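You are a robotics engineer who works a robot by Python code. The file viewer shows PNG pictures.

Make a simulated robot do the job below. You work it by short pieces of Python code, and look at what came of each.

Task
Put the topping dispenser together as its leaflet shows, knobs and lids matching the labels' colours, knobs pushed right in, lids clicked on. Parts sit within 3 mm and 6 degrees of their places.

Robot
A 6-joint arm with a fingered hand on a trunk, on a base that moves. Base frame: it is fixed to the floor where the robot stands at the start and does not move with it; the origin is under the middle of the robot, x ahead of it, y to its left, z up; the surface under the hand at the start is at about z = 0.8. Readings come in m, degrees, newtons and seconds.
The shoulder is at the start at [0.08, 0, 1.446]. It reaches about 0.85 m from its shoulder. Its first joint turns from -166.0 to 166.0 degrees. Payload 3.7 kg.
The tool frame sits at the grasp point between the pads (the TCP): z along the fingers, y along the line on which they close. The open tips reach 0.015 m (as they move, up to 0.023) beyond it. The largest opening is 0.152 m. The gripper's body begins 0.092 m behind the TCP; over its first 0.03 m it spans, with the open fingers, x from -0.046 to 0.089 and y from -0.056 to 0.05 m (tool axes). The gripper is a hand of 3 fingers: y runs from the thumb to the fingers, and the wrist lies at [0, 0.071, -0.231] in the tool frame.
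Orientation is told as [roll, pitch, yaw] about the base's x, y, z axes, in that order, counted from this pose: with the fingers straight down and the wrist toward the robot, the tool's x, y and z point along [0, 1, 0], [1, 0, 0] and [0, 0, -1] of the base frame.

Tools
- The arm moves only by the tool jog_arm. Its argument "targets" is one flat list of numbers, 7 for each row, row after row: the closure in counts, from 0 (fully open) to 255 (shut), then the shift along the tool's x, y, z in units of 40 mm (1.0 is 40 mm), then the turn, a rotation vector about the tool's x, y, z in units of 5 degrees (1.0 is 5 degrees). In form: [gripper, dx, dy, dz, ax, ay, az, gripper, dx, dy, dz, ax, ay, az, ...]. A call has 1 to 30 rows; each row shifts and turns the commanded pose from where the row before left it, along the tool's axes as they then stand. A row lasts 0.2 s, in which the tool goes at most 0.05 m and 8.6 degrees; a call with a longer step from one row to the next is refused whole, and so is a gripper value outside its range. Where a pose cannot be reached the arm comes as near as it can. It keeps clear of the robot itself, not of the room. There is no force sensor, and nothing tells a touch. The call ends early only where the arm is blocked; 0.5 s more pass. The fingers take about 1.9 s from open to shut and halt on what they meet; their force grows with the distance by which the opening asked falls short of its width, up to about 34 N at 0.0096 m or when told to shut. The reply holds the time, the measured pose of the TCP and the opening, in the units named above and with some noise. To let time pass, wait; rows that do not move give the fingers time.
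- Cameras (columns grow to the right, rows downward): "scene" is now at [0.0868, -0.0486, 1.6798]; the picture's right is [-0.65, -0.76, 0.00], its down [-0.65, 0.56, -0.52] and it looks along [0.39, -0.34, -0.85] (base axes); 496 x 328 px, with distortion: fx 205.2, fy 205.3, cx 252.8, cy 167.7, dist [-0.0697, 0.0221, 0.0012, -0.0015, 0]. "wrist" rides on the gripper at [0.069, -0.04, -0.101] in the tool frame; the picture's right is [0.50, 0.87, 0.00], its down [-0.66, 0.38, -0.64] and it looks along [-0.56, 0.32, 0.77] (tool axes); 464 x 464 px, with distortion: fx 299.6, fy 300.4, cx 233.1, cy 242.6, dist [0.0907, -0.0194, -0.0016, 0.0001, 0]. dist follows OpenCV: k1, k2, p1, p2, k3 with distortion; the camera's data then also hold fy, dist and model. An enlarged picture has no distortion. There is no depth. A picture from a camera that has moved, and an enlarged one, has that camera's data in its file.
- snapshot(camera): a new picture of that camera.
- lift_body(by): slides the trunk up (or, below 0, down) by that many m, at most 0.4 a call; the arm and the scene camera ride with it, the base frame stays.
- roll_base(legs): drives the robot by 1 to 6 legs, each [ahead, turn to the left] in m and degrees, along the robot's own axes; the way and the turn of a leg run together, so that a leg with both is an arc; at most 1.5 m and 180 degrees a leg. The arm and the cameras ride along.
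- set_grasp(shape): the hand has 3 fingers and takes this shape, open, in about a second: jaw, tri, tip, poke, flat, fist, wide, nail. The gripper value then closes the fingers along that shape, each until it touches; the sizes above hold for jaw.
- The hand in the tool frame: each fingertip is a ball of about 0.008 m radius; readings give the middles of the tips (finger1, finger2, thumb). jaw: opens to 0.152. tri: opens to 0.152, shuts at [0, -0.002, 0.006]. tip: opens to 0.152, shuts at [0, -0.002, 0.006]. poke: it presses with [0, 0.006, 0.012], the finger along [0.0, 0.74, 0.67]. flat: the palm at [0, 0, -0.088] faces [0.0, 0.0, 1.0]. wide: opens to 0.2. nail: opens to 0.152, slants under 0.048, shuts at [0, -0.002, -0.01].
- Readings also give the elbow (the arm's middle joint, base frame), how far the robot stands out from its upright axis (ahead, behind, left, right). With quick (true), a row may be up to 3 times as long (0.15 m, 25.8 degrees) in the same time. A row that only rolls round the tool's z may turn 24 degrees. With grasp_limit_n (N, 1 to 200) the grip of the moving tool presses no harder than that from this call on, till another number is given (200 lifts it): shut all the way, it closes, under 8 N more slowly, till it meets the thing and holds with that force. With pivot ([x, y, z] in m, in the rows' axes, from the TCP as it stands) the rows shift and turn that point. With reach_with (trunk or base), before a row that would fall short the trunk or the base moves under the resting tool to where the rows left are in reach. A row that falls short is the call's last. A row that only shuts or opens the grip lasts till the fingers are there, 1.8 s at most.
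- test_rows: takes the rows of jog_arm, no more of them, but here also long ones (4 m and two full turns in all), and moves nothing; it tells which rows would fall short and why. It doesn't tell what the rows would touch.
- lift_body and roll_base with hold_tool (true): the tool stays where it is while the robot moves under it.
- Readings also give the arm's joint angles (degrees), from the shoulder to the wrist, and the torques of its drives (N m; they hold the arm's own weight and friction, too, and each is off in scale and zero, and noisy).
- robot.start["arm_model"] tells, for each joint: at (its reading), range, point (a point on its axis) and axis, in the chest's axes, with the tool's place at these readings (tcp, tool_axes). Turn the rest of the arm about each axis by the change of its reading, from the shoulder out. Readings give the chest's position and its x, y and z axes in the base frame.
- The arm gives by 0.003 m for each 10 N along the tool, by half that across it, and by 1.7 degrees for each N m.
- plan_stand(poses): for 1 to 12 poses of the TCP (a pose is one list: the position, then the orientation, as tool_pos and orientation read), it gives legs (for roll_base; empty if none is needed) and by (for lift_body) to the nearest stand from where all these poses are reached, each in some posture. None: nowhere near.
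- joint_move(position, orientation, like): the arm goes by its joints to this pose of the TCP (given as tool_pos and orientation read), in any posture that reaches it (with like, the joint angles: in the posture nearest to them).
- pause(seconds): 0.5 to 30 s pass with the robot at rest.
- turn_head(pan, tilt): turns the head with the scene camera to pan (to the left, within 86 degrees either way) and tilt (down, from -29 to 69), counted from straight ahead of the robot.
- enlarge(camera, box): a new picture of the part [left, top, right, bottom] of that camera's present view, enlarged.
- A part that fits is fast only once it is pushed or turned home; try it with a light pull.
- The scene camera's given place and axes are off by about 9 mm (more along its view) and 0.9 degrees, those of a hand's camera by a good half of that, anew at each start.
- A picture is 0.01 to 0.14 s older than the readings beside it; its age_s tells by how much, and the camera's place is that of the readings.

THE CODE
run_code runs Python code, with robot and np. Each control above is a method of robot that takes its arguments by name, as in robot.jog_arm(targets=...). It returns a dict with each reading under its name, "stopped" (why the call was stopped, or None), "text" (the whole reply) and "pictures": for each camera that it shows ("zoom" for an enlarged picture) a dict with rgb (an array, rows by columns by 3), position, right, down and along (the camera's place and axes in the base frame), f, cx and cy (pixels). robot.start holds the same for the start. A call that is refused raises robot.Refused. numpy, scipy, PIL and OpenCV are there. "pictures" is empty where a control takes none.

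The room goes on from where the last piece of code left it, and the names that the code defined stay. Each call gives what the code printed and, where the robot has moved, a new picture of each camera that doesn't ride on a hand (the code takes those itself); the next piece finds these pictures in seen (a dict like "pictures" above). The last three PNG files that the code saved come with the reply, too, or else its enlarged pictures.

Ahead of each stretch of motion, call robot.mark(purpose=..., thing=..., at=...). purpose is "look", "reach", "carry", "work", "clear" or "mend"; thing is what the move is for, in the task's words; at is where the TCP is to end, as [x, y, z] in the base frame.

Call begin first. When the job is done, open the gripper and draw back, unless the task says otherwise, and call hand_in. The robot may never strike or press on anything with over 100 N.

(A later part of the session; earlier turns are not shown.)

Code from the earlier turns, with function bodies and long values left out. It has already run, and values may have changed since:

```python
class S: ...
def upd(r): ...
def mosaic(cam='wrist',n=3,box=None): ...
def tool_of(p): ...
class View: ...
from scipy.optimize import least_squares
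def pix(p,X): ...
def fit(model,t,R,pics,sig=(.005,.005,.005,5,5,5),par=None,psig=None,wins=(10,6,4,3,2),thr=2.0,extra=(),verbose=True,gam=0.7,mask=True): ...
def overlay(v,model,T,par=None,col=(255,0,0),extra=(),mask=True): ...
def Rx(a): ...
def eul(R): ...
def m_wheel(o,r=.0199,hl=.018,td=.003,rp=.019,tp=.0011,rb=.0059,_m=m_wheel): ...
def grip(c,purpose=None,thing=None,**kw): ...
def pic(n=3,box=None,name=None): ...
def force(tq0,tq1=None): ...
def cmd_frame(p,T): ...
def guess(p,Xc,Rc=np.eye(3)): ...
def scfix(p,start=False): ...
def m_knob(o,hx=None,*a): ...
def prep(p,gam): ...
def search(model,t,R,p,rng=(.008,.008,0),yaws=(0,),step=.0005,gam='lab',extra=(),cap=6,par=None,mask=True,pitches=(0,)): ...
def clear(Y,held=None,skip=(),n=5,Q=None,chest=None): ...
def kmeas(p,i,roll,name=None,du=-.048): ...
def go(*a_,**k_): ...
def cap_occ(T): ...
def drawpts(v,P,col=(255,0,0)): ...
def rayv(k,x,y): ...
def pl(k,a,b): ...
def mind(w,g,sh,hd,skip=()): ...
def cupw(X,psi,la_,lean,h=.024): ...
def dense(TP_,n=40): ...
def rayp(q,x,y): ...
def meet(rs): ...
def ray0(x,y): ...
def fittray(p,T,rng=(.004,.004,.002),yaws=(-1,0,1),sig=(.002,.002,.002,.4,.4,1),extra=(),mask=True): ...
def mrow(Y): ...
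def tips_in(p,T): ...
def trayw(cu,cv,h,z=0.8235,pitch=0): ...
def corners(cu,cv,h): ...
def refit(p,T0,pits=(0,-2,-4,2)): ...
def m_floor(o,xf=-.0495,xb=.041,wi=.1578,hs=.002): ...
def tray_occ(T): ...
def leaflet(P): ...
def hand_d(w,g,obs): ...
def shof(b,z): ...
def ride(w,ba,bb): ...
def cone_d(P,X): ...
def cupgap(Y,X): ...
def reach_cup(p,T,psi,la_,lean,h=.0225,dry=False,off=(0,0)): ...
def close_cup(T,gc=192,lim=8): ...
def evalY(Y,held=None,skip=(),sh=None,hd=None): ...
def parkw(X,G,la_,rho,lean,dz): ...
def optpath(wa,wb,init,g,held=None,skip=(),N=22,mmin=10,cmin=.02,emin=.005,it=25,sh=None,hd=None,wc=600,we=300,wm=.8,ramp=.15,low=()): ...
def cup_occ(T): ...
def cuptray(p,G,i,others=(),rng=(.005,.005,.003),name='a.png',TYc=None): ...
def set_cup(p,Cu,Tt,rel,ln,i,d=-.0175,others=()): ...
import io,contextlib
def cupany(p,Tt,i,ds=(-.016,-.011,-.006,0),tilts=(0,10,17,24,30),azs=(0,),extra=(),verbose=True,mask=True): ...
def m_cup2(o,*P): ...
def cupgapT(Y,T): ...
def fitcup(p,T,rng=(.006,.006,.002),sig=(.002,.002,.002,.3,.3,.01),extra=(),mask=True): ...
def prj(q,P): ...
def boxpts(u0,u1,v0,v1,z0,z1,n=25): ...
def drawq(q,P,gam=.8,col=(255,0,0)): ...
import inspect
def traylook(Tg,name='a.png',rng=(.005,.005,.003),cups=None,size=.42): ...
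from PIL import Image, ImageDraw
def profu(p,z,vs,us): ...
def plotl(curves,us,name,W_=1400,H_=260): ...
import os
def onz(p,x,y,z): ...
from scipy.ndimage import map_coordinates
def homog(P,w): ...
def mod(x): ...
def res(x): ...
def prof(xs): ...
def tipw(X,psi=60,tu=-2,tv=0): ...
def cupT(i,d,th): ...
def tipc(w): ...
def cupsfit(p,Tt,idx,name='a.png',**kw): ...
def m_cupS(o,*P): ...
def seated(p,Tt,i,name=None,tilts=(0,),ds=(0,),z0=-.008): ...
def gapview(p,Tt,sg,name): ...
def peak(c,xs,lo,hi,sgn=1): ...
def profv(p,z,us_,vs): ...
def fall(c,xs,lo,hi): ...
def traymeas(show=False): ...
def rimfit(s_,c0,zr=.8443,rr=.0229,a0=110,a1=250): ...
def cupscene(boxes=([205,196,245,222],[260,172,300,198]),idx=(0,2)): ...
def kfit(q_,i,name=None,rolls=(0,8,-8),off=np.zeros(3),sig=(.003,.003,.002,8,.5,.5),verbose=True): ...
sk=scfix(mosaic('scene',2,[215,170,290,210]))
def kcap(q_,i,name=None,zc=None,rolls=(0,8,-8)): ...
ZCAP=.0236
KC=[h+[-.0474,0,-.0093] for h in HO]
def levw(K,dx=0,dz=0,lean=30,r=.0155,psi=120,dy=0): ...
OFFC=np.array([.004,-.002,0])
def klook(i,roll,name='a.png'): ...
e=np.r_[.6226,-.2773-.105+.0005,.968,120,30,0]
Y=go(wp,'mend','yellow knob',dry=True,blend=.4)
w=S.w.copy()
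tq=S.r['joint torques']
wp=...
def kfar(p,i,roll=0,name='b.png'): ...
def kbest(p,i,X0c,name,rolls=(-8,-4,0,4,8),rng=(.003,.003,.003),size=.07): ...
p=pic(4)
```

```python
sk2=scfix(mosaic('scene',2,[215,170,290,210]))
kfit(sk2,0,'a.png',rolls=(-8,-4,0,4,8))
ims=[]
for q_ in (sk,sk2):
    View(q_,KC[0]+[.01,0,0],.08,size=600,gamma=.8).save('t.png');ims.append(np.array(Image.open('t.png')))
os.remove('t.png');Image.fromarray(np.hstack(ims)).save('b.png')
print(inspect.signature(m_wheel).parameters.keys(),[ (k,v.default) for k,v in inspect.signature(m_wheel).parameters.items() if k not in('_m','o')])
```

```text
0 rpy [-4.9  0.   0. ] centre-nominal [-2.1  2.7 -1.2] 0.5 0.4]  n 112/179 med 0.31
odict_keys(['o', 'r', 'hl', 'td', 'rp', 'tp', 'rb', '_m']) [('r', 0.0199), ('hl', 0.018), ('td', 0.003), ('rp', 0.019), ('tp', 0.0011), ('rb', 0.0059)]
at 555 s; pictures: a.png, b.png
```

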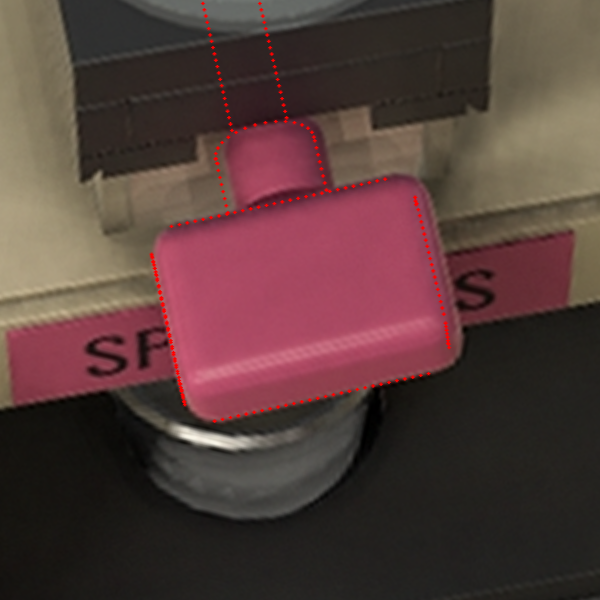

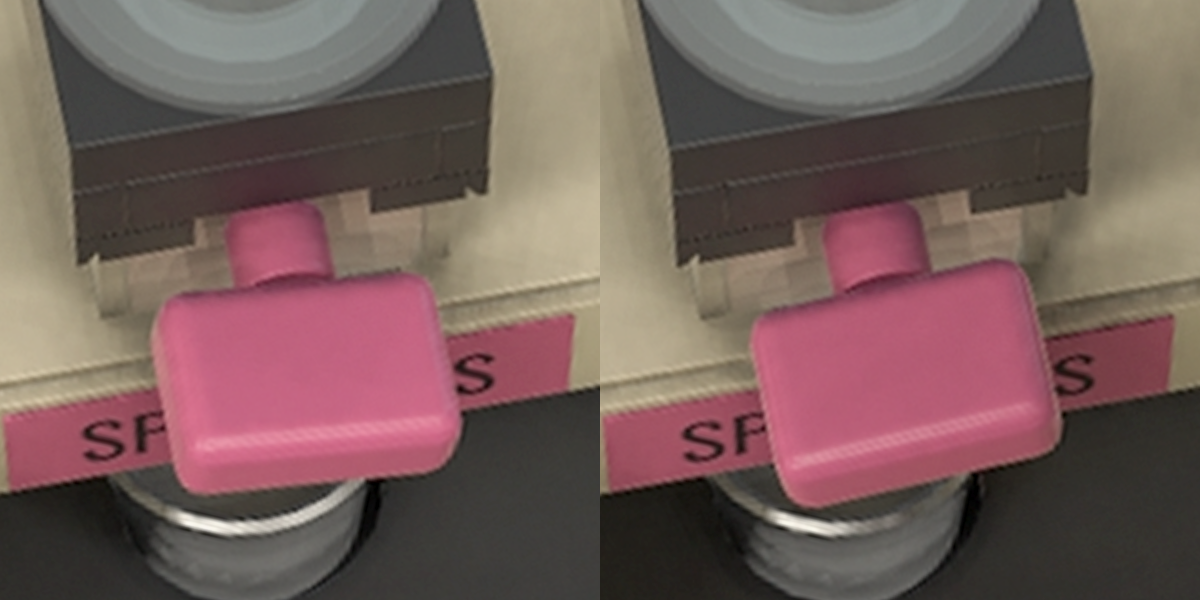

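```python
def edge_slope(q_,i,verbose=True):
    """roll from the slope of the paddle's front-bottom silhouette against the cap's front top edge"""
    rgb=q_['rgb'].astype(np.float32);sat=(rgb.max(2)-rgb.min(2))
    lum=rgb.mean(2)
    def trace(P0,dirv,img,rng,sign):
        out=[]
        for P in P0:
            s=np.arange(-rng,rng,.0001);Q=np.array(pix(q_,P+np.outer(s,dirv)));Q=Q.T if Q.shape[0]==2 else Q
            from scipy.ndimage import gaussian_filter1d as gf
            pr=gf(map_coordinates(img,[Q[:,1],Q[:,0]],order=1),2);g=np.gradient(pr)*sign;j=np.argmax(g[1:-1])+1;out.append(s[j]+.0001*.5*(g[j-1]-g[j+1])/(g[j-1]-2*g[j]+g[j+1]))
        return np.array(out)
    ys=np.arange(-.013,.0131,.001);z=np.array([0,0,1.])
    a=trace([KC[i]+[-.0116,y,.0062] for y in ys],z,lum,.007,1)      # lower side of the bright front-top bevel
    b=trace([KC[i]+[-.0116,y,.0062] for y in ys],z,lum,.007,-1)
    return a,b,ys
r=robot.pause(seconds=6);upd(r)
sk3=scfix(mosaic('scene',2,[215,170,290,210]))
kfit(sk3,0,rolls=(-8,-4,0));kfit(sk2,0,rolls=(-8,-4,0))
p2=pic(4);Kp=kbest(p2,0,np.array([.6404,-.2792,.9433]),'a.png',rolls=(-8,-4));Ky=kbest(p2,1,np.array([.6395,-.385,.945]),'c.png',rolls=(-8,-4))
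ims=[]
for q_ in (sk2,sk3):
    View(q_,KC[0]+[.0,0,0],.06,size=700,gamma=.8).save('t.png');ims.append(np.array(Image.open('t.png')))
os.remove('t.png');Image.fromarray(np.hstack(ims)).save('b.png')
```

```text
0 rpy [-5.3  0.   0. ] centre-nominal [-3.5  2.9  1.5] 0.5 0.4]  n 112/180 med 0.25
0 rpy [-5.3  0.   0. ] centre-nominal [-3.5  2.9  1.5] 0.5 0.4]  n 111/180 med 0.28
0 [(0.75, -8.1, '0.34'), (0.75, -8.0, '0.32')]
  best rpy [-8.1 -0.2 -0.1] cmd [ 0.6405 -0.279   0.9432] tips [[-19.0, -105.7, 2.3], [3.9, -90.8, 16.1], [4.0, -121.5, 15.9]]
1 [(0.77, -6.2, '0.36'), (0.76, -5.9, '0.31')]
  best rpy [-6.2  0.5 -0.1] cmd [ 0.6392 -0.3852  0.9456] tips [[-17.2, 0.4, -0.5], [5.7, 15.4, 13.3], [5.9, -15.4, 13.1]]
at 561 s; pictures: scene, a.png, c.png, b.png
```

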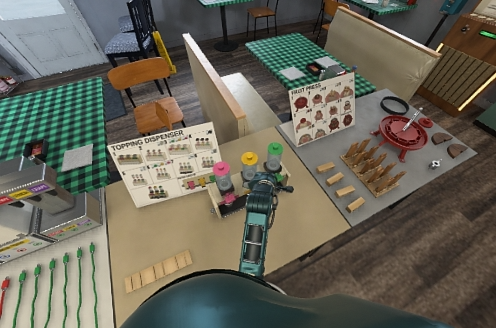

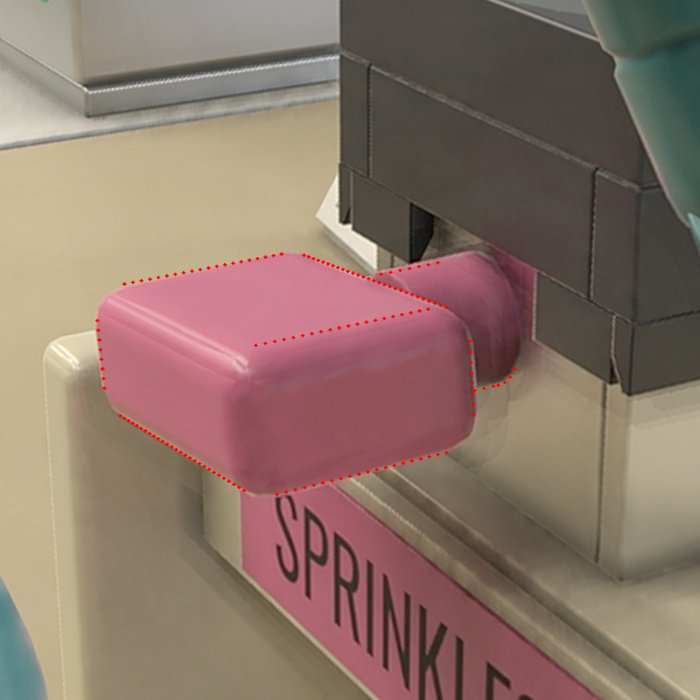

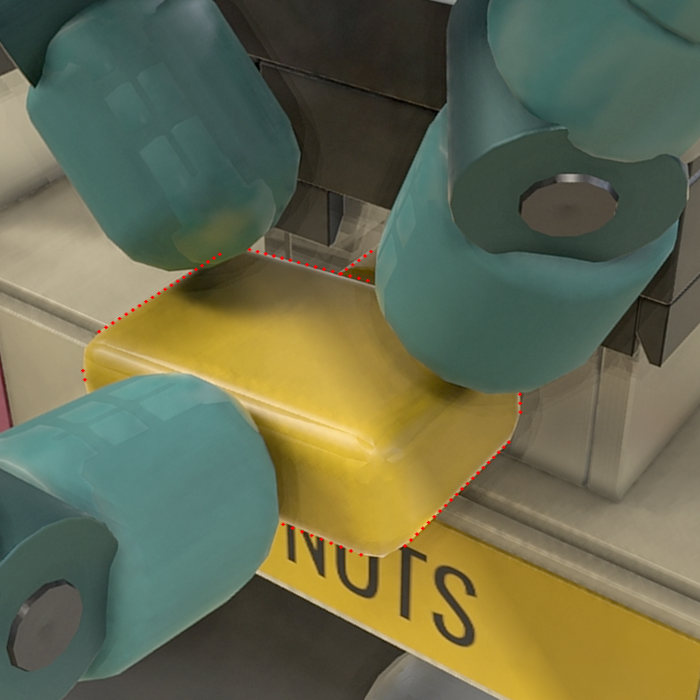

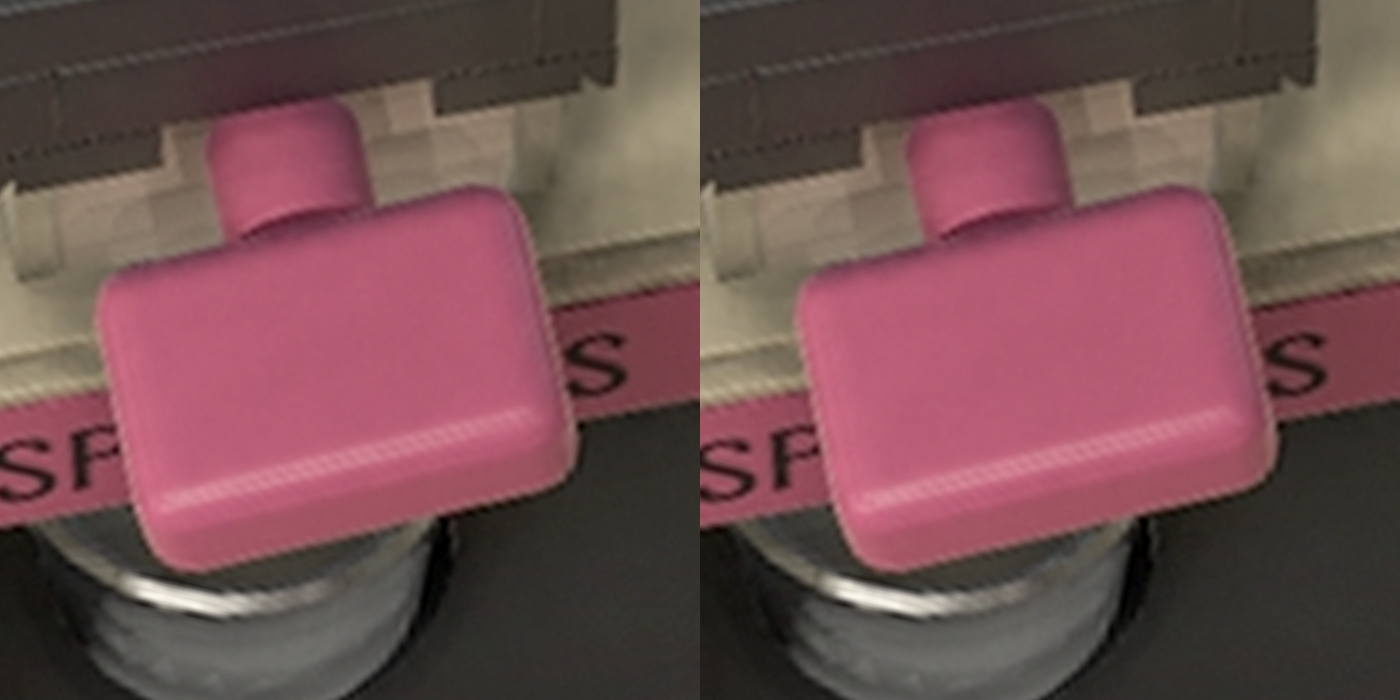

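```python
w=S.w.copy();tq=S.r['joint torques']
wp=[np.r_[w+[.0025,0,.0005,0,0,0],223,.001],np.r_[w+[.0025,0,.0007,0,0,0],223,.001],np.r_[w+[-.0045,0,.003,0,0,0],223,.002],np.r_[w+[-.003,0,-.0025,0,0,0],223,.001]]
r=go(wp,'mend','yellow knob',blend=.2);print(force(tq))
p=pic(4);Ky=kbest(p,1,np.array([.6395,-.385,.945]),'a.png',rolls=(-6,-3,0,3))
```

```text
rows 13 ikerr 0.0000 margins [130.  66.  30. 158.  58.  28.] maxstep [0. 0. 0. 0. 0. 0.] elbow minz 1.06 qend [  34.    0.  116.   -6.  -56. -144.]
elbow x min 0.110
cmd [  0.6316  -0.385    0.9568 120.      30.       0.    ] meas-cmd mm/deg [-2.5  1.6 -0.1 -0.2  0.  -0.5] width 0.0191 q [  33.7   -0.7  116.5   -6.1  -56.1 -143.8] 
tips [[0.0144, 0.0095, 0.0056], [-0.0151, 0.0088, 0.0054], [0.0002, -0.0179, 0.0059]] chest [ 0.1696 -0.1589  1.3977] tq [0.47, 4.57, 1.75, 6.42, -0.18, 1.21, 0.01] out [0.486, 0.268, 0.304, 0.315]
[ 2.  -0.6  0.4]
1 [(0.79, -7.3, '0.52'), (0.77, -7.0, '0.49'), (0.8, -6.4, '0.47'), (0.37, 2.8, '0.55')]
  best rpy [-6.4 -0.2  0.4] cmd [ 0.6372 -0.3841  0.9431] tips [[-17.7, 0.3, 0.2], [4.7, 14.4, 13.3], [4.9, -16.4, 13.1]]
at 564 s; pictures: scene, a.png
```

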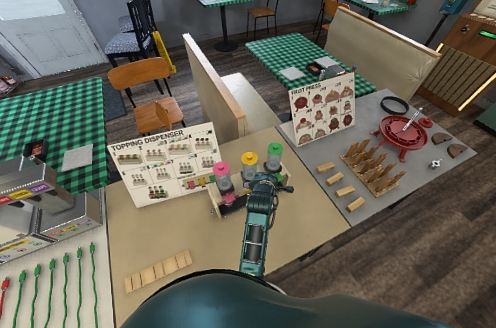

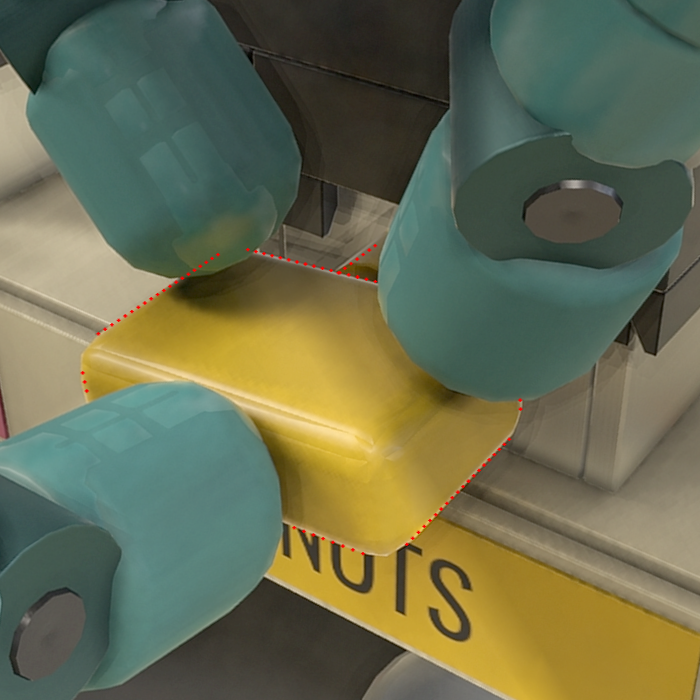

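```python
from scipy.ndimage import gaussian_filter1d as gf
def lineroll(q_,P0,P1,kind,rng=.002,chan=None,n=40,sm=1.5):
    """fit an image line near the 3D segment P0-P1; return the roll (about u) of a line lying in its plane, and the points"""
    rgb=q_['rgb'].astype(np.float32);img=rgb.mean(2) if chan is None else chan(rgb)
    A=np.array(pix(q_,np.linspace(P0,P1,n)));A=A.T if A.shape[0]==2 else A
    d=A[-1]-A[0];L=np.linalg.norm(d);d/=L;nr=np.array([-d[1],d[0]]);R_=rng*L/np.linalg.norm(np.array(P1)-P0);s=np.arange(-R_,R_,.25)
    Z=np.array([gf(map_coordinates(img,[a[1]+s*nr[1],a[0]+s*nr[0]],order=1),sm*4) for a in A])
    Z={'ridge':Z-gf(Z,16,axis=1),'edge':np.abs(np.gradient(Z,axis=1))}[kind]
    t=np.linspace(-.5,.5,n);best=(-1e9,)
    for sl in np.arange(-.2,.2,.002)*L:
        sc_=np.array([np.interp(s+sl*ti,s,z,left=0,right=0) for ti,z in zip(t,Z)]).mean(0);j=np.argmax(sc_)
        if sc_[j]>best[0]: best=(sc_[j],sl,s[j])
    a0=A[0]+nr*(best[2]-best[1]/2);a1=A[-1]+nr*(best[2]+best[1]/2)
    def r3(a,X):
        f=lambda x:np.ravel(pix(q_,np.array([[X[0],x[0],x[1]]])))-a
        return least_squares(f,X[1:],x_scale=.001).x
    b0=r3(a0,np.array(P0));b1=r3(a1,np.array(P1));dd=b1-b0
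    return np.degrees(np.arctan(dd[1]/dd[0])),a0,a1
def drawl(q_,ls,name,m=90):
    P=np.array([x for l in ls for x in l[1:]]);x0,y0=(P.min(0)-m).astype(int);x1,y1=(P.max(0)+m).astype(int);k=1000/max(x1-x0,y1-y0)
    im=Image.fromarray((255*(q_['rgb']/255.)**.8).astype(np.uint8)).crop((x0,y0,x1,y1)).resize((int((x1-x0)*k),int((y1-y0)*k)),Image.BICUBIC);d=ImageDraw.Draw(im)
    for l in ls:
        for t in np.linspace(0,1,14):
            x,y=(l[1]+(l[2]-l[1])*t+.5-[x0,y0])*k;d.ellipse([x-1.5,y-1.5,x+1.5,y+1.5],fill='red')
    im.save(name)
T=Ky
l1=lineroll(p,T[0]+T[1]@[-.0116,-.014,.0062],T[0]+T[1]@[-.0116,.013,.0062],'ridge')
hc=T[0]+[.0474,0,.0093]
l2=lineroll(p,hc+[-.0325,-.10,-.0345],hc+[-.0325,-.03,-.0345],'edge',rng=.004)
l3=lineroll(p,hc+[-.0268,.004,ZCAP],hc+[-.0268,.024,ZCAP],'edge',rng=.003)
print([round(l[0],2) for l in (l1,l2,l3)]);drawl(p,[l1,l2,l3],'a.png')
```

```text
[np.float64(-5.89), np.float64(0.92), np.float64(0.23)]
at 564 s; pictures: a.png
```

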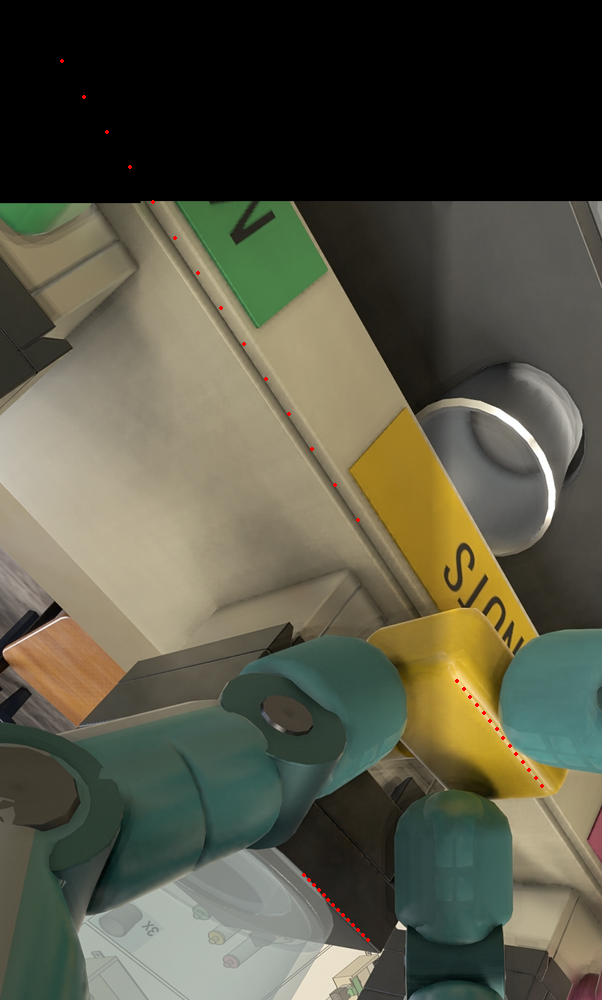

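```python
w=S.w.copy()
wp=[np.r_[w+[-.0005,0,.005,0,0,0],223,.002],np.r_[w+[-.009,.002,.009,0,0,0],223,.004],np.r_[w+[-.008,.002,.006,0,0,0],223,.002]]
r=go(wp,'mend','yellow knob',blend=.3);grip(229)
t=np.array(S.r['fingertips']);print(np.hypot(t[:,0],t[:,1])*1e3)
p=pic(4);Ky=kbest(p,1,np.array([.6385,-.385,.9445]),'a.png',rolls=(-9,-6,-3,0,3),size=.09)
```

```text
rows 8 ikerr 0.0000 margins [129.  65.  29. 158.  57.  27.] maxstep [0. 0. 1. 0. 0. 0.] elbow minz 1.06 qend [  34.   -1.  118.   -5.  -58. -145.]
elbow x min 0.105
cmd [  0.6236  -0.383    0.9628 120.      30.       0.    ] meas-cmd mm/deg [-4.2  2.  -0.7 -0.2 -0.1 -0.4] width 0.0191 q [  34.4   -1.9  119.1   -5.4  -57.5 -144.7] 
tips [[0.0144, 0.0095, 0.0056], [-0.016, 0.0095, 0.007], [0.0002, -0.0179, 0.0059]] chest [ 0.17   -0.159   1.3976] tq [1.05, 4.5, 1.97, 6.85, -0.16, 1.5, 0.04] out [0.477, 0.268, 0.304, 0.313]
cmd [  0.6236  -0.383    0.9628 120.      30.       0.    ] meas-cmd mm/deg [-4.4  2.1 -0.6 -0.2 -0.1 -0.4] width 0.0172 q [  34.4   -1.9  119.1   -5.4  -57.5 -144.7] 
tips [[0.0099, 0.0049, 0.0048], [-0.0098, 0.0055, 0.0041], [-0.0007, -0.0133, 0.0041]] chest [ 0.1699 -0.1589  1.3976] tq [0.18, 4.76, 1.37, 6.59, -0.21, 1.39, 0.15] out [0.474, 0.268, 0.304, 0.312]
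[11.0463 11.2379 13.3184]
1 [(0.86, -10.3, '0.28'), (0.58, -7.9, '0.70'), (0.52, -6.7, '0.75'), (0.48, -3.2, '0.87'), (0.46, 0.1, '0.59')]
  best rpy [-10.3  -0.1  -0.1] cmd [ 0.6383 -0.3847  0.9443] tips [[-21.8, 1.2, 8.9], [-7.6, 11.5, 17.8], [-6.4, -9.3, 18.7]]
at 567 s; pictures: scene, a.png
```

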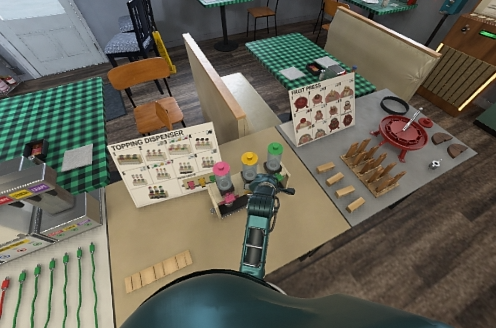

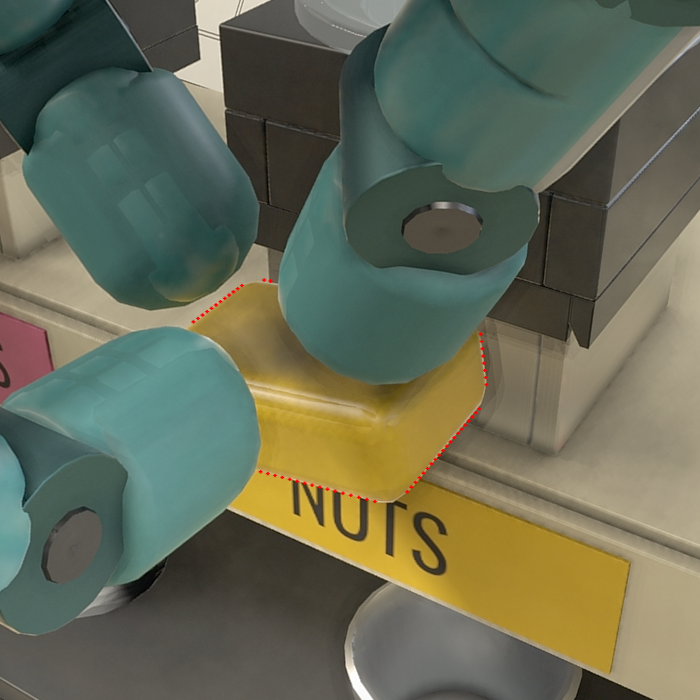

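```python
grip(222,'mend','yellow knob')
t=np.array(S.r['fingertips']);print(np.hypot(t[:,0],t[:,1])*1e3)
p=pic(4);Ky=kbest(p,1,np.array([.6385,-.385,.9445]),'a.png',rolls=(-10,-6),size=.09)
T=Ky;print(lineroll(p,T[0]+T[1]@[-.0116,-.014,.0062],T[0]+T[1]@[-.0116,.010,.0062],'ridge')[0])
```

```text
cmd [  0.6236  -0.383    0.9628 120.      30.       0.    ] meas-cmd mm/deg [-4.3  2.1 -0.6 -0.2 -0.1 -0.4] width 0.0182 q [  34.4   -1.9  119.1   -5.4  -57.5 -144.7] 
tips [[0.0144, 0.0087, 0.0064], [-0.0151, 0.0097, 0.0061], [0.0001, -0.0172, 0.0063]] chest [ 0.17   -0.1589  1.3976] tq [0.24, 5.0, 1.82, 6.22, -0.2, 1.38, 0.03] out [0.476, 0.268, 0.304, 0.312]
[16.8241 17.9471 17.2003]
1 [(0.87, -10.5, '0.41'), (0.86, -9.7, '0.33')]
  best rpy [-10.5  -0.1   0.1] cmd [ 0.6385 -0.3846  0.944 ] tips [[-26.3, 2.1, 4.9], [-4.6, 17.7, 17.5], [-4.4, -13.2, 17.7]]
-10.244219163213925
at 568 s; pictures: scene, a.png
```

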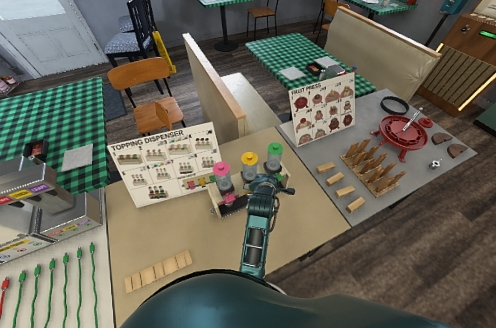

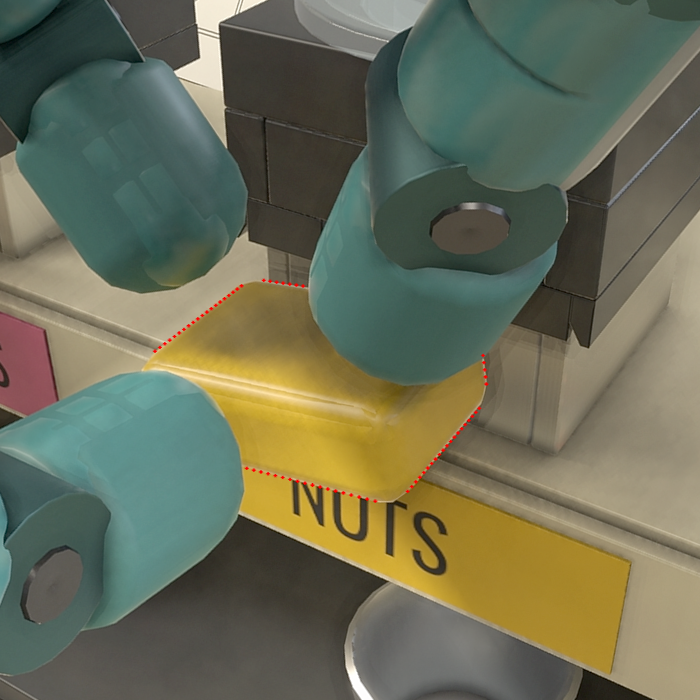

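```python
w=S.w.copy();tq=S.r['joint torques']
wp=[np.r_[w+[.001,-.002,-.003,0,0,0],222,.0015],np.r_[w+[.002,-.0025,-.0072,0,0,0],222,.001],np.r_[w+[.0028,-.0048,-.0074,0,0,0],222,.001]]
r=go(wp,'mend','yellow knob',blend=.3);print(force(tq))
p=pic(4);Ky=kbest(p,1,np.array([.6385,-.385,.9445]),'a.png',rolls=(-8,-4,0,4),size=.09)
T=Ky;print(lineroll(p,T[0]+T[1]@[-.0116,-.014,.0062],T[0]+T[1]@[-.0116,.010,.0062],'ridge')[0])
```

```text
rows 10 ikerr 0.0000 margins [129.  65.  29. 159.  58.  27.] maxstep [0. 0. 0. 0. 0. 0.] elbow minz 1.06 qend [  35.   -0.  116.   -4.  -56. -145.]
elbow x min 0.105
cmd [  0.6264  -0.3878   0.9554 120.      30.       0.    ] meas-cmd mm/deg [-4.8  3.4  0.9 -0.2  0.  -0.3] width 0.0186 q [  34.9   -1.5  117.1   -4.8  -55.8 -145. ] 
tips [[0.0144, 0.0087, 0.0064], [-0.016, 0.0094, 0.0059], [-0.0007, -0.017, 0.0058]] chest [ 0.1694 -0.1587  1.3978] tq [0.21, 4.78, 1.77, 5.58, -0.39, 0.75, -0.08] out [0.48, 0.268, 0.304, 0.317]
[ 1.1 -0.3  1.2]
1 [(0.64, -8.8, '0.39'), (0.53, -3.5, '0.60'), (0.45, -3.2, '0.54'), (0.47, 2.5, '0.62')]
  best rpy [-8.8 -0.1  0.1] cmd [ 0.6373 -0.3868  0.9431] tips [[-22.3, -0.5, -1.6], [0.0, 15.2, 11.7], [-0.2, -15.3, 12.0]]
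-7.104037046872609
at 570 s; pictures: scene, a.png
```

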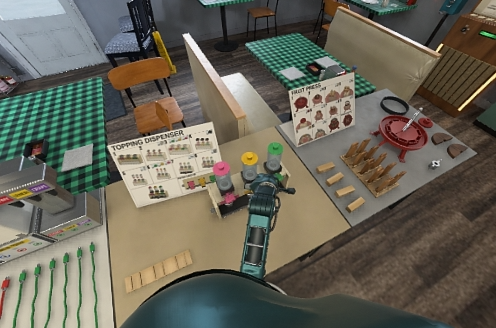

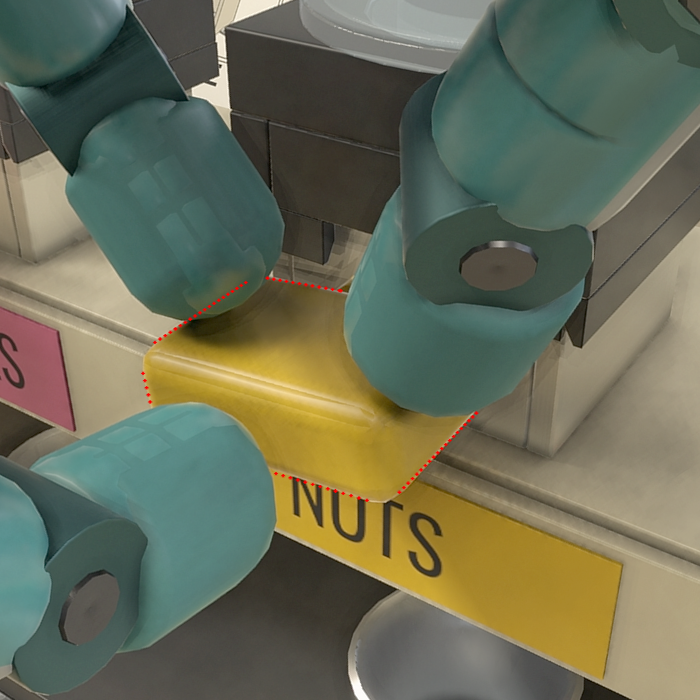

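```python
t_,R_=tool_of(p);TPS=t_+np.array(p['S']['tips'])@R_.T
v=View(p,Ky[0]+[0,0,.006],.075,size=1200,gamma=.7);v.save('t.png');im=Image.open('t.png').convert('RGB');d=ImageDraw.Draw(im);os.remove('t.png')
def vp(X): return np.ravel(v.pr(np.array(X,float)))[:2]
print(vp(Ky[0]+[0,0,.006]))
for X in TPS:
    c=vp(X);rr_=np.linalg.norm(vp(X+[0,0,.008])-c)/np.cos(np.radians(36));d.ellipse([c[0]-rr_,c[1]-rr_,c[0]+rr_,c[1]+rr_],outline='yellow');d.ellipse([c[0]-4,c[1]-4,c[0]+4,c[1]+4],fill='yellow')
    b=vp(X-[0,0,.008]);d.line([tuple(c),tuple(b)],fill='orange',width=2)
for ro,col in((-8,'red'),(0,'blue')):
    Q=[Ky[0]+Rx(ro)@np.array([a*.0124,b*.018,.007]) for a,b in((-1,-1),(-1,1),(1,1),(1,-1),(-1,-1))];d.line([tuple(vp(q)) for q in Q],fill=col,width=1)
im.save('a.png');print(S.r['text'])
```

```text
[599.5 599.5]
clock: 570.0
tool_pos: [0.4796, -0.5515, 0.9563]
orientation: [-26.5, 14.7, 99.1]
gripper_width: 0.0186
shape: jaw
fingertips: [[0.0144, 0.0087, 0.0064], [-0.016, 0.0094, 0.0059], [-0.0007, -0.017, 0.0058]]
joint angles: [34.9, -1.5, 0.0, 117.1, -4.8, -55.8, -145.0]
joint torques: [0.21, 4.78, 1.77, 5.58, -0.39, 0.75, -0.08]
elbow: [0.2081, -0.25, 1.0555]
joints allow a turn about the tool's z of: [90.0, -10.0]
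trunk travel left (down, up): [-0.758, 0.082]
robot x, y, heading: [0.1153, -0.2052, -18.0]
stands out: [0.48, 0.268, 0.304, 0.317]
chest position: [0.1147, -0.2018, 1.3978]
chest axes: [[0.9505, -0.3107, 0.0006], [0.3107, 0.9505, -0.0003], [-0.0005, 0.0005, 1.0]]
head pan, tilt: [-25.1, 54.9]
at 570 s; pictures: a.png
```

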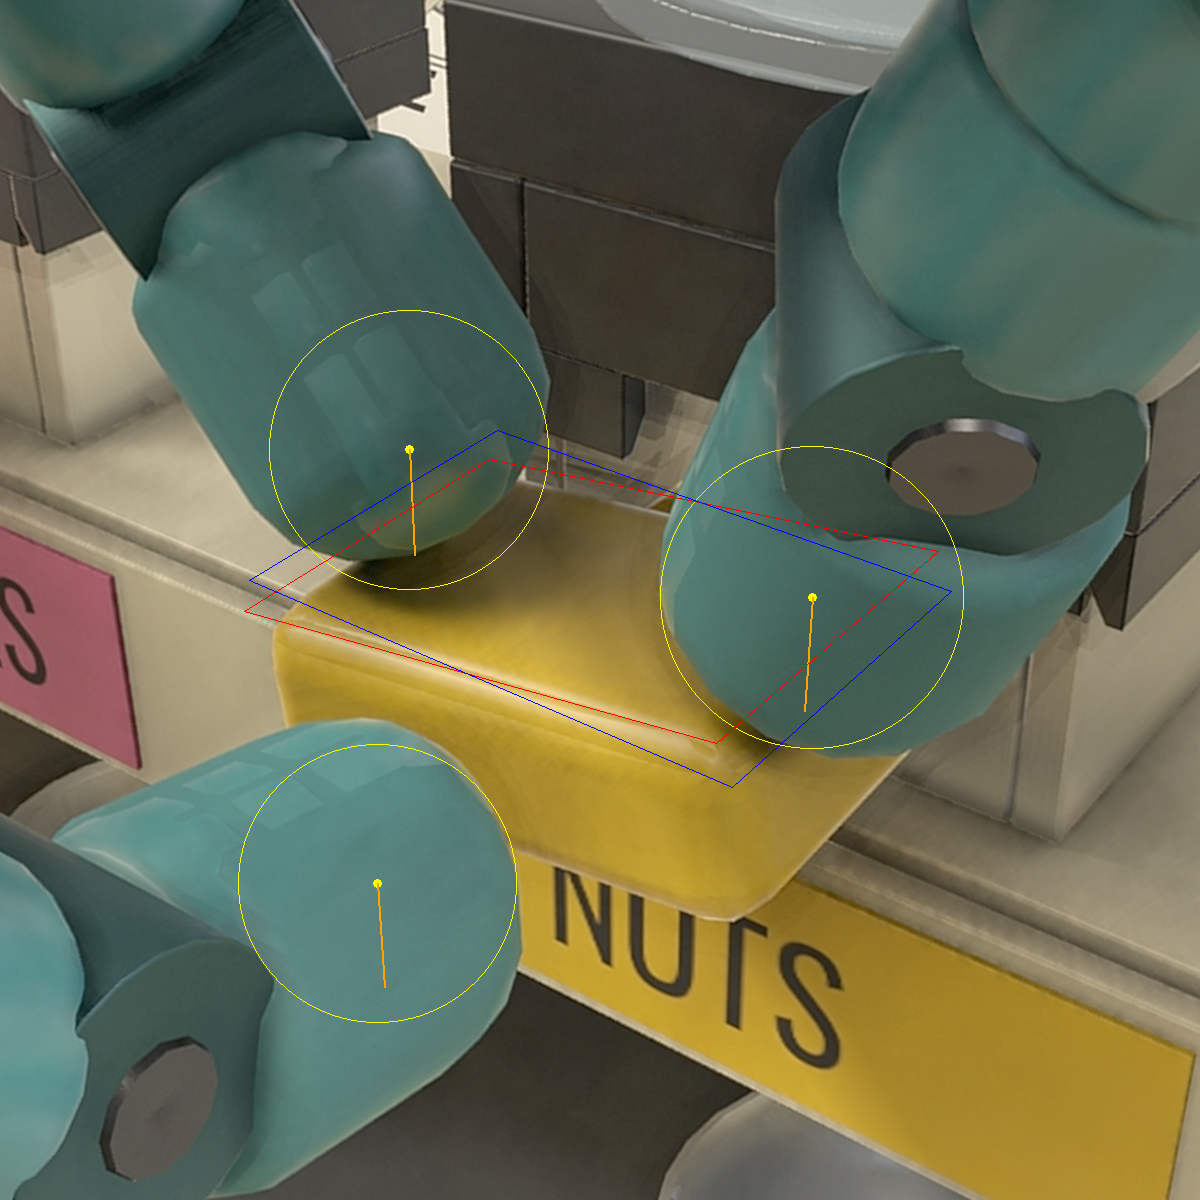

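```python
PY3=p;KY3=Ky;w=S.w.copy()
wp=[np.r_[w+[0,0,.005,0,0,0],222,.002],np.r_[w+[-.0005,.003,.009,0,0,0],222,.003],np.r_[w+[-.0005,.0052,.006,0,0,0],222,.002]]
r=go(wp,'mend','yellow knob',blend=.3)
p=pic(4);Ky=kbest(p,1,np.array([.6385,-.385,.9445]),'a.png',rolls=(-10,-6,-2,4),size=.09)
T=Ky;print(lineroll(p,T[0]+T[1]@[-.0116,-.014,.0062],T[0]+T[1]@[-.0116,.010,.0062],'ridge')[0])
ims=[q_['rgb'][620:1060,620:1160] for q_ in (PY3,p)];Image.fromarray(np.hstack(ims)).resize((1728,704),Image.BICUBIC).save('b.png')
```

```text
rows 7 ikerr 0.0000 margins [129.  66.  29. 159.  57.  27.] maxstep [0. 0. 1. 0. 1. 0.] elbow minz 1.06 qend [  34.   -0.  117.   -5.  -57. -145.]
elbow x min 0.106
cmd [  0.6259  -0.3826   0.9614 120.      30.       0.    ] meas-cmd mm/deg [-3.8  4.4 -2.  -0.2 -0.1 -0.4] width 0.0188 q [  34.    -1.7  118.5   -5.8  -57.2 -144.3] 
tips [[0.0144, 0.0087, 0.0064], [-0.0146, 0.0092, 0.0059], [0.0003, -0.0178, 0.0061]] chest [ 0.1707 -0.1592  1.3973] tq [0.72, 4.58, 1.47, 6.64, -0.12, 1.55, 0.02] out [0.479, 0.268, 0.304, 0.312]
1 [(0.78, -10.0, '0.41'), (0.74, -9.2, '0.37'), (0.75, -8.8, '0.40'), (0.49, 1.9, '0.75')]
  best rpy [-10.    0.1   0.1] cmd [ 0.6378 -0.385   0.944 ] tips [[-23.3, 2.9, 3.5], [-1.9, 17.7, 16.2], [-1.4, -13.1, 16.5]]
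-9.200237636504843
at 572 s; pictures: scene, a.png, b.png
```

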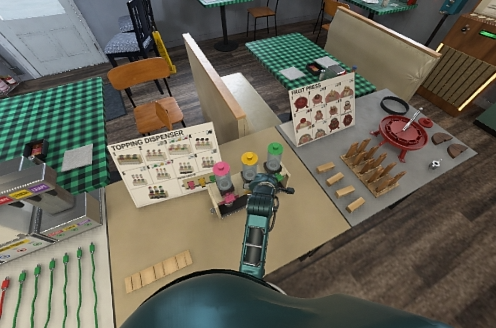

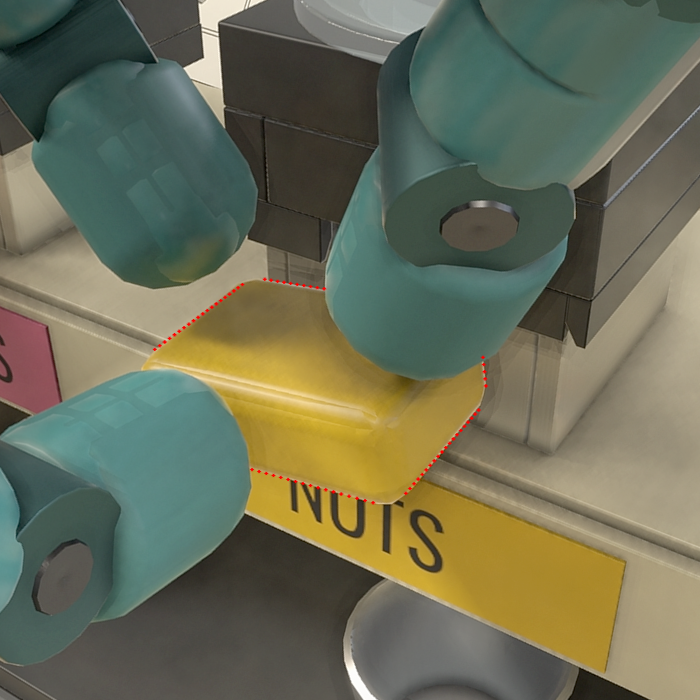

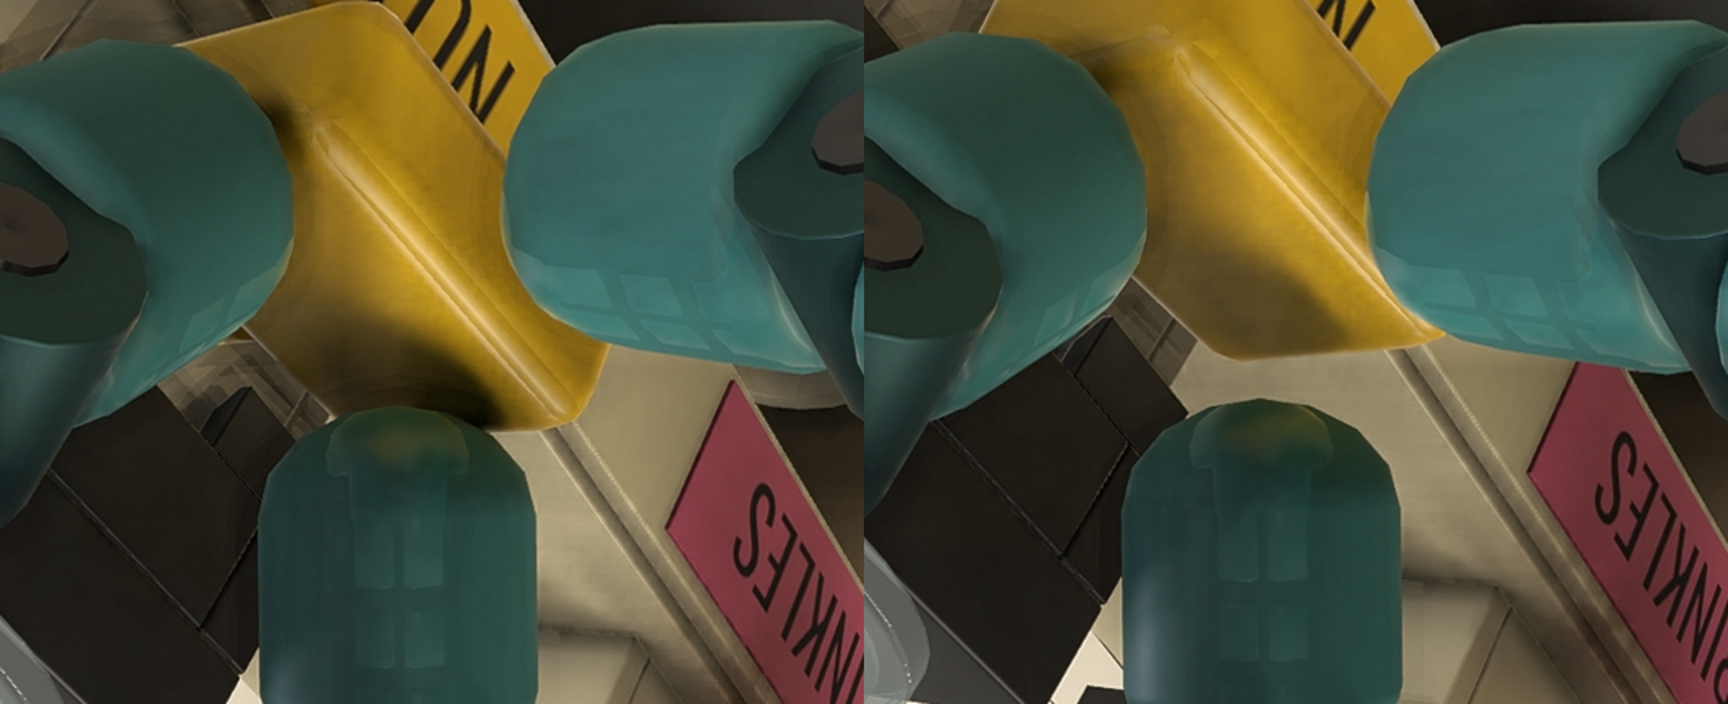

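```python
w=S.w.copy();tq=S.r['joint torques']
wp=[np.r_[w+[.0003,.0012,-.002,0,0,0],222,.001],np.r_[w+[.0005,.0015,-.005,0,0,0],222,.001]]
r=go(wp,'mend','yellow knob',blend=.3);print(force(tq))
def kroll(i,X,rolls=(-8,-4,0,4),name='a.png'):
    p=pic(4);K=kbest(p,i,np.array(X),name,rolls=rolls,size=.09);print('line roll %.1f'%lineroll(p,K[0]+K[1]@[-.0116,-.014,.0062],K[0]+K[1]@[-.0116,.010,.0062],'ridge')[0]);return p,K
p,Ky=kroll(1,[.638,-.385,.944])
Image.fromarray(p['rgb'][620:1060,620:1160]).resize((864,704),Image.BICUBIC).save('b.png')
```

```text
rows 6 ikerr 0.0000 margins [130.  65.  29. 158.  58.  27.] maxstep [0. 0. 0. 0. 0. 0.] elbow minz 1.06 qend [  34.   -1.  117.   -6.  -56. -144.]
elbow x min 0.104
cmd [  0.6264  -0.3811   0.9564 120.      30.       0.    ] meas-cmd mm/deg [-2.3  2.6  1.4 -0.1  0.1 -0.4] width 0.0191 q [  33.5   -1.8  117.7   -6.3  -56.2 -143.6] 
tips [[0.0144, 0.0087, 0.0064], [-0.0146, 0.0092, 0.0059], [0.0003, -0.0178, 0.0061]] chest [ 0.1701 -0.159   1.3974] tq [0.27, 2.97, 1.55, 5.45, -0.29, 0.73, -0.03] out [0.481, 0.268, 0.304, 0.311]
[ 0.9 -1.5  2.5]
1 [(0.32, -8.5, '0.35'), (0.94, -3.5, '0.19'), (0.94, -3.3, '0.20'), (0.89, -2.6, '0.16')]
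  best rpy [-3.5 -0.1 -0.2] cmd [ 0.6354 -0.384   0.9426] tips [[-20.4, 3.3, -0.2], [1.0, 18.3, 12.6], [1.5, -12.6, 12.9]]
line roll -1.7
at 573 s; pictures: scene, a.png, b.png
```

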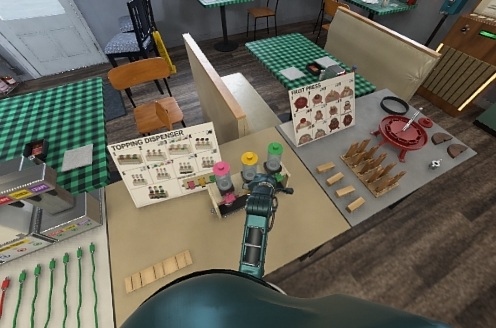

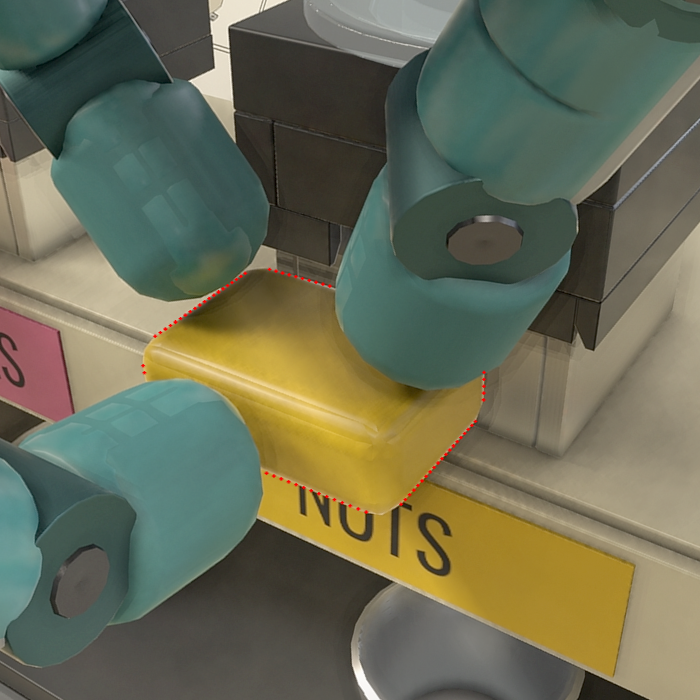

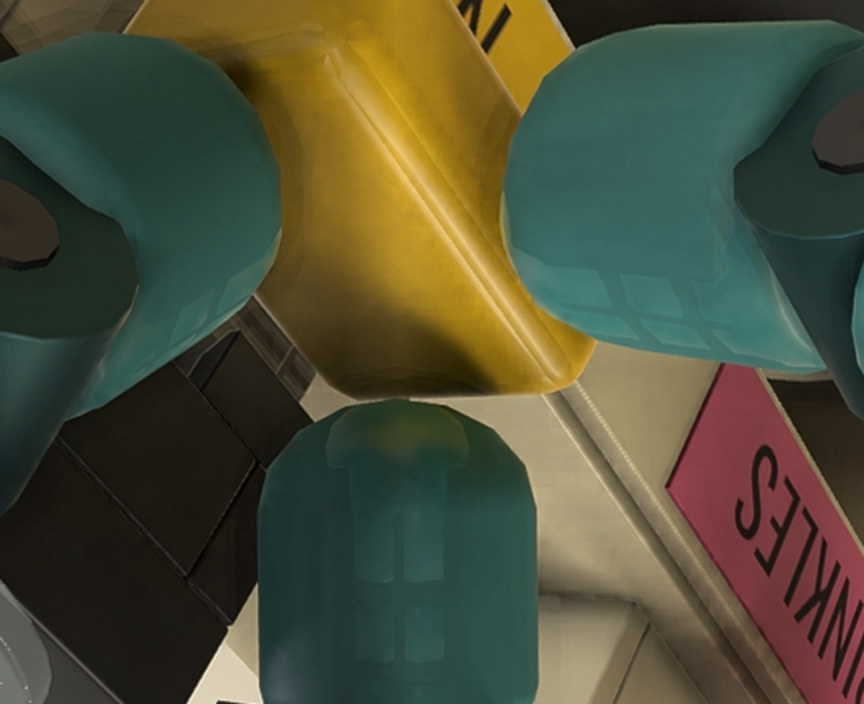

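```python
w=S.w.copy()
wp=[np.r_[w+[0,.0012,.0025,0,0,0],222,.001],np.r_[w+[0,.0022,0,0,0,0],222,.001]]
r=go(wp,'mend','yellow knob',blend=.3);print(force(tq))
p,Ky=kroll(1,[.636,-.384,.943],rolls=(-4,0,4))
```

```text
rows 7 ikerr 0.0000 margins [130.  65.  30. 158.  58.  28.] maxstep [0. 0. 0. 0. 0. 0.] elbow minz 1.06 qend [  34.   -1.  117.   -6.  -56. -144.]
elbow x min 0.103
cmd [  0.6264  -0.3789   0.9564 120.      30.       0.    ] meas-cmd mm/deg [-4.6  4.  -1.3 -0.3 -0.1 -0.5] width 0.0194 q [  33.3   -2.4  118.2   -6.7  -56.2 -143.3] 
tips [[0.0144, 0.0087, 0.0064], [-0.0167, 0.0086, 0.0065], [0.0004, -0.0189, 0.0067]] chest [ 0.1706 -0.1591  1.3973] tq [0.85, 4.27, 1.52, 6.65, -0.22, 1.19, -0.02] out [0.479, 0.268, 0.304, 0.307]
[ 1.6 -0.8 -0.5]
1 [(0.84, 2.8, '0.29'), (0.86, 2.9, '0.33'), (0.87, 3.1, '0.38')]
  best rpy [ 3.1  0.  -0. ] cmd [ 0.6378 -0.3857  0.9446] tips [[-22.8, 7.2, -2.0], [0.8, 22.6, 11.2], [-0.2, -9.7, 10.6]]
line roll 4.9
at 575 s; pictures: scene, a.png
```

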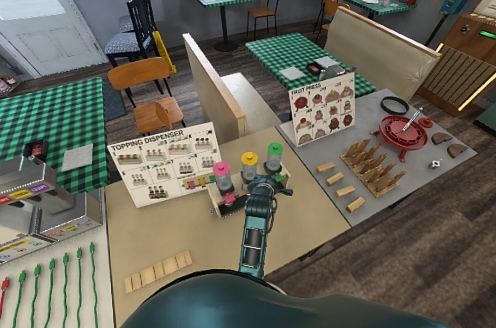

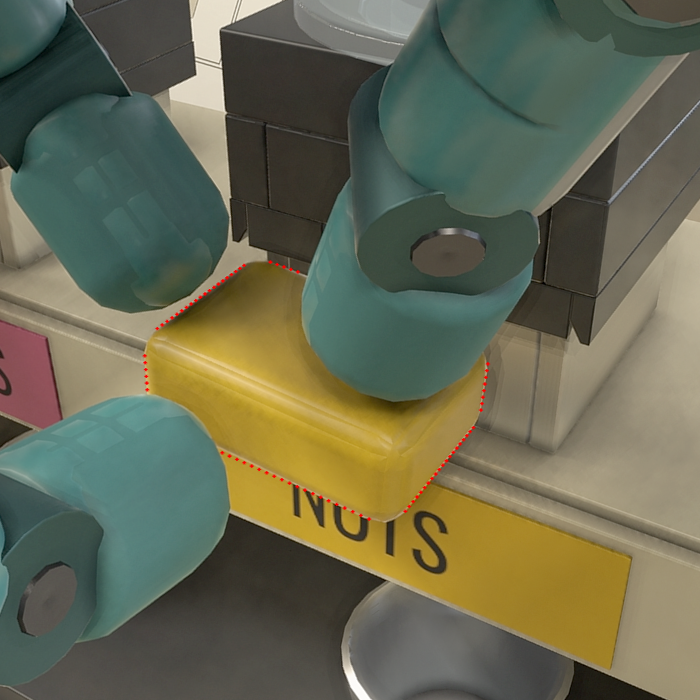

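```python
w=S.w.copy()
wp=[np.r_[w+[0,-.0012,.004,0,0,0],222,.0015],np.r_[w+[0,-.002,.003,0,0,0],222,.001],np.r_[w+[0,-.002,.0003,0,0,0],222,.001]]
r=go(wp,'mend','yellow knob',blend=.3);print(force(tq))
p,Ky=kroll(1,[.637,-.385,.944],rolls=(-4,0,4))
```

```text
rows 8 ikerr 0.0000 margins [130.  65.  29. 158.  58.  28.] maxstep [0. 0. 0. 0. 0. 0.] elbow minz 1.06 qend [  34.   -1.  117.   -6.  -56. -144.]
elbow x min 0.103
cmd [  0.6264  -0.3809   0.9567 120.      30.       0.    ] meas-cmd mm/deg [-5.   2.7  0.4 -0.3 -0.  -0.4] width 0.0191 q [  33.7   -2.   117.8   -6.2  -56.2 -143.7] 
tips [[0.0144, 0.0087, 0.0064], [-0.0167, 0.0086, 0.0065], [0.0004, -0.0189, 0.0067]] chest [ 0.1704 -0.159   1.3974] tq [0.46, 3.79, 1.33, 5.94, -0.34, 0.93, 0.02] out [0.48, 0.268, 0.304, 0.31]
[ 0.7 -1.   1.4]
1 [(0.57, -2.5, '0.77'), (0.61, -1.7, '0.71'), (0.53, -0.5, '0.69')]
  best rpy [-1.7 -0.   0.2] cmd [ 0.6372 -0.3857  0.9435] tips [[-22.1, 5.3, -0.8], [1.4, 20.7, 12.5], [0.4, -11.7, 12.0]]
line roll -1.1
at 577 s; pictures: scene, a.png
```

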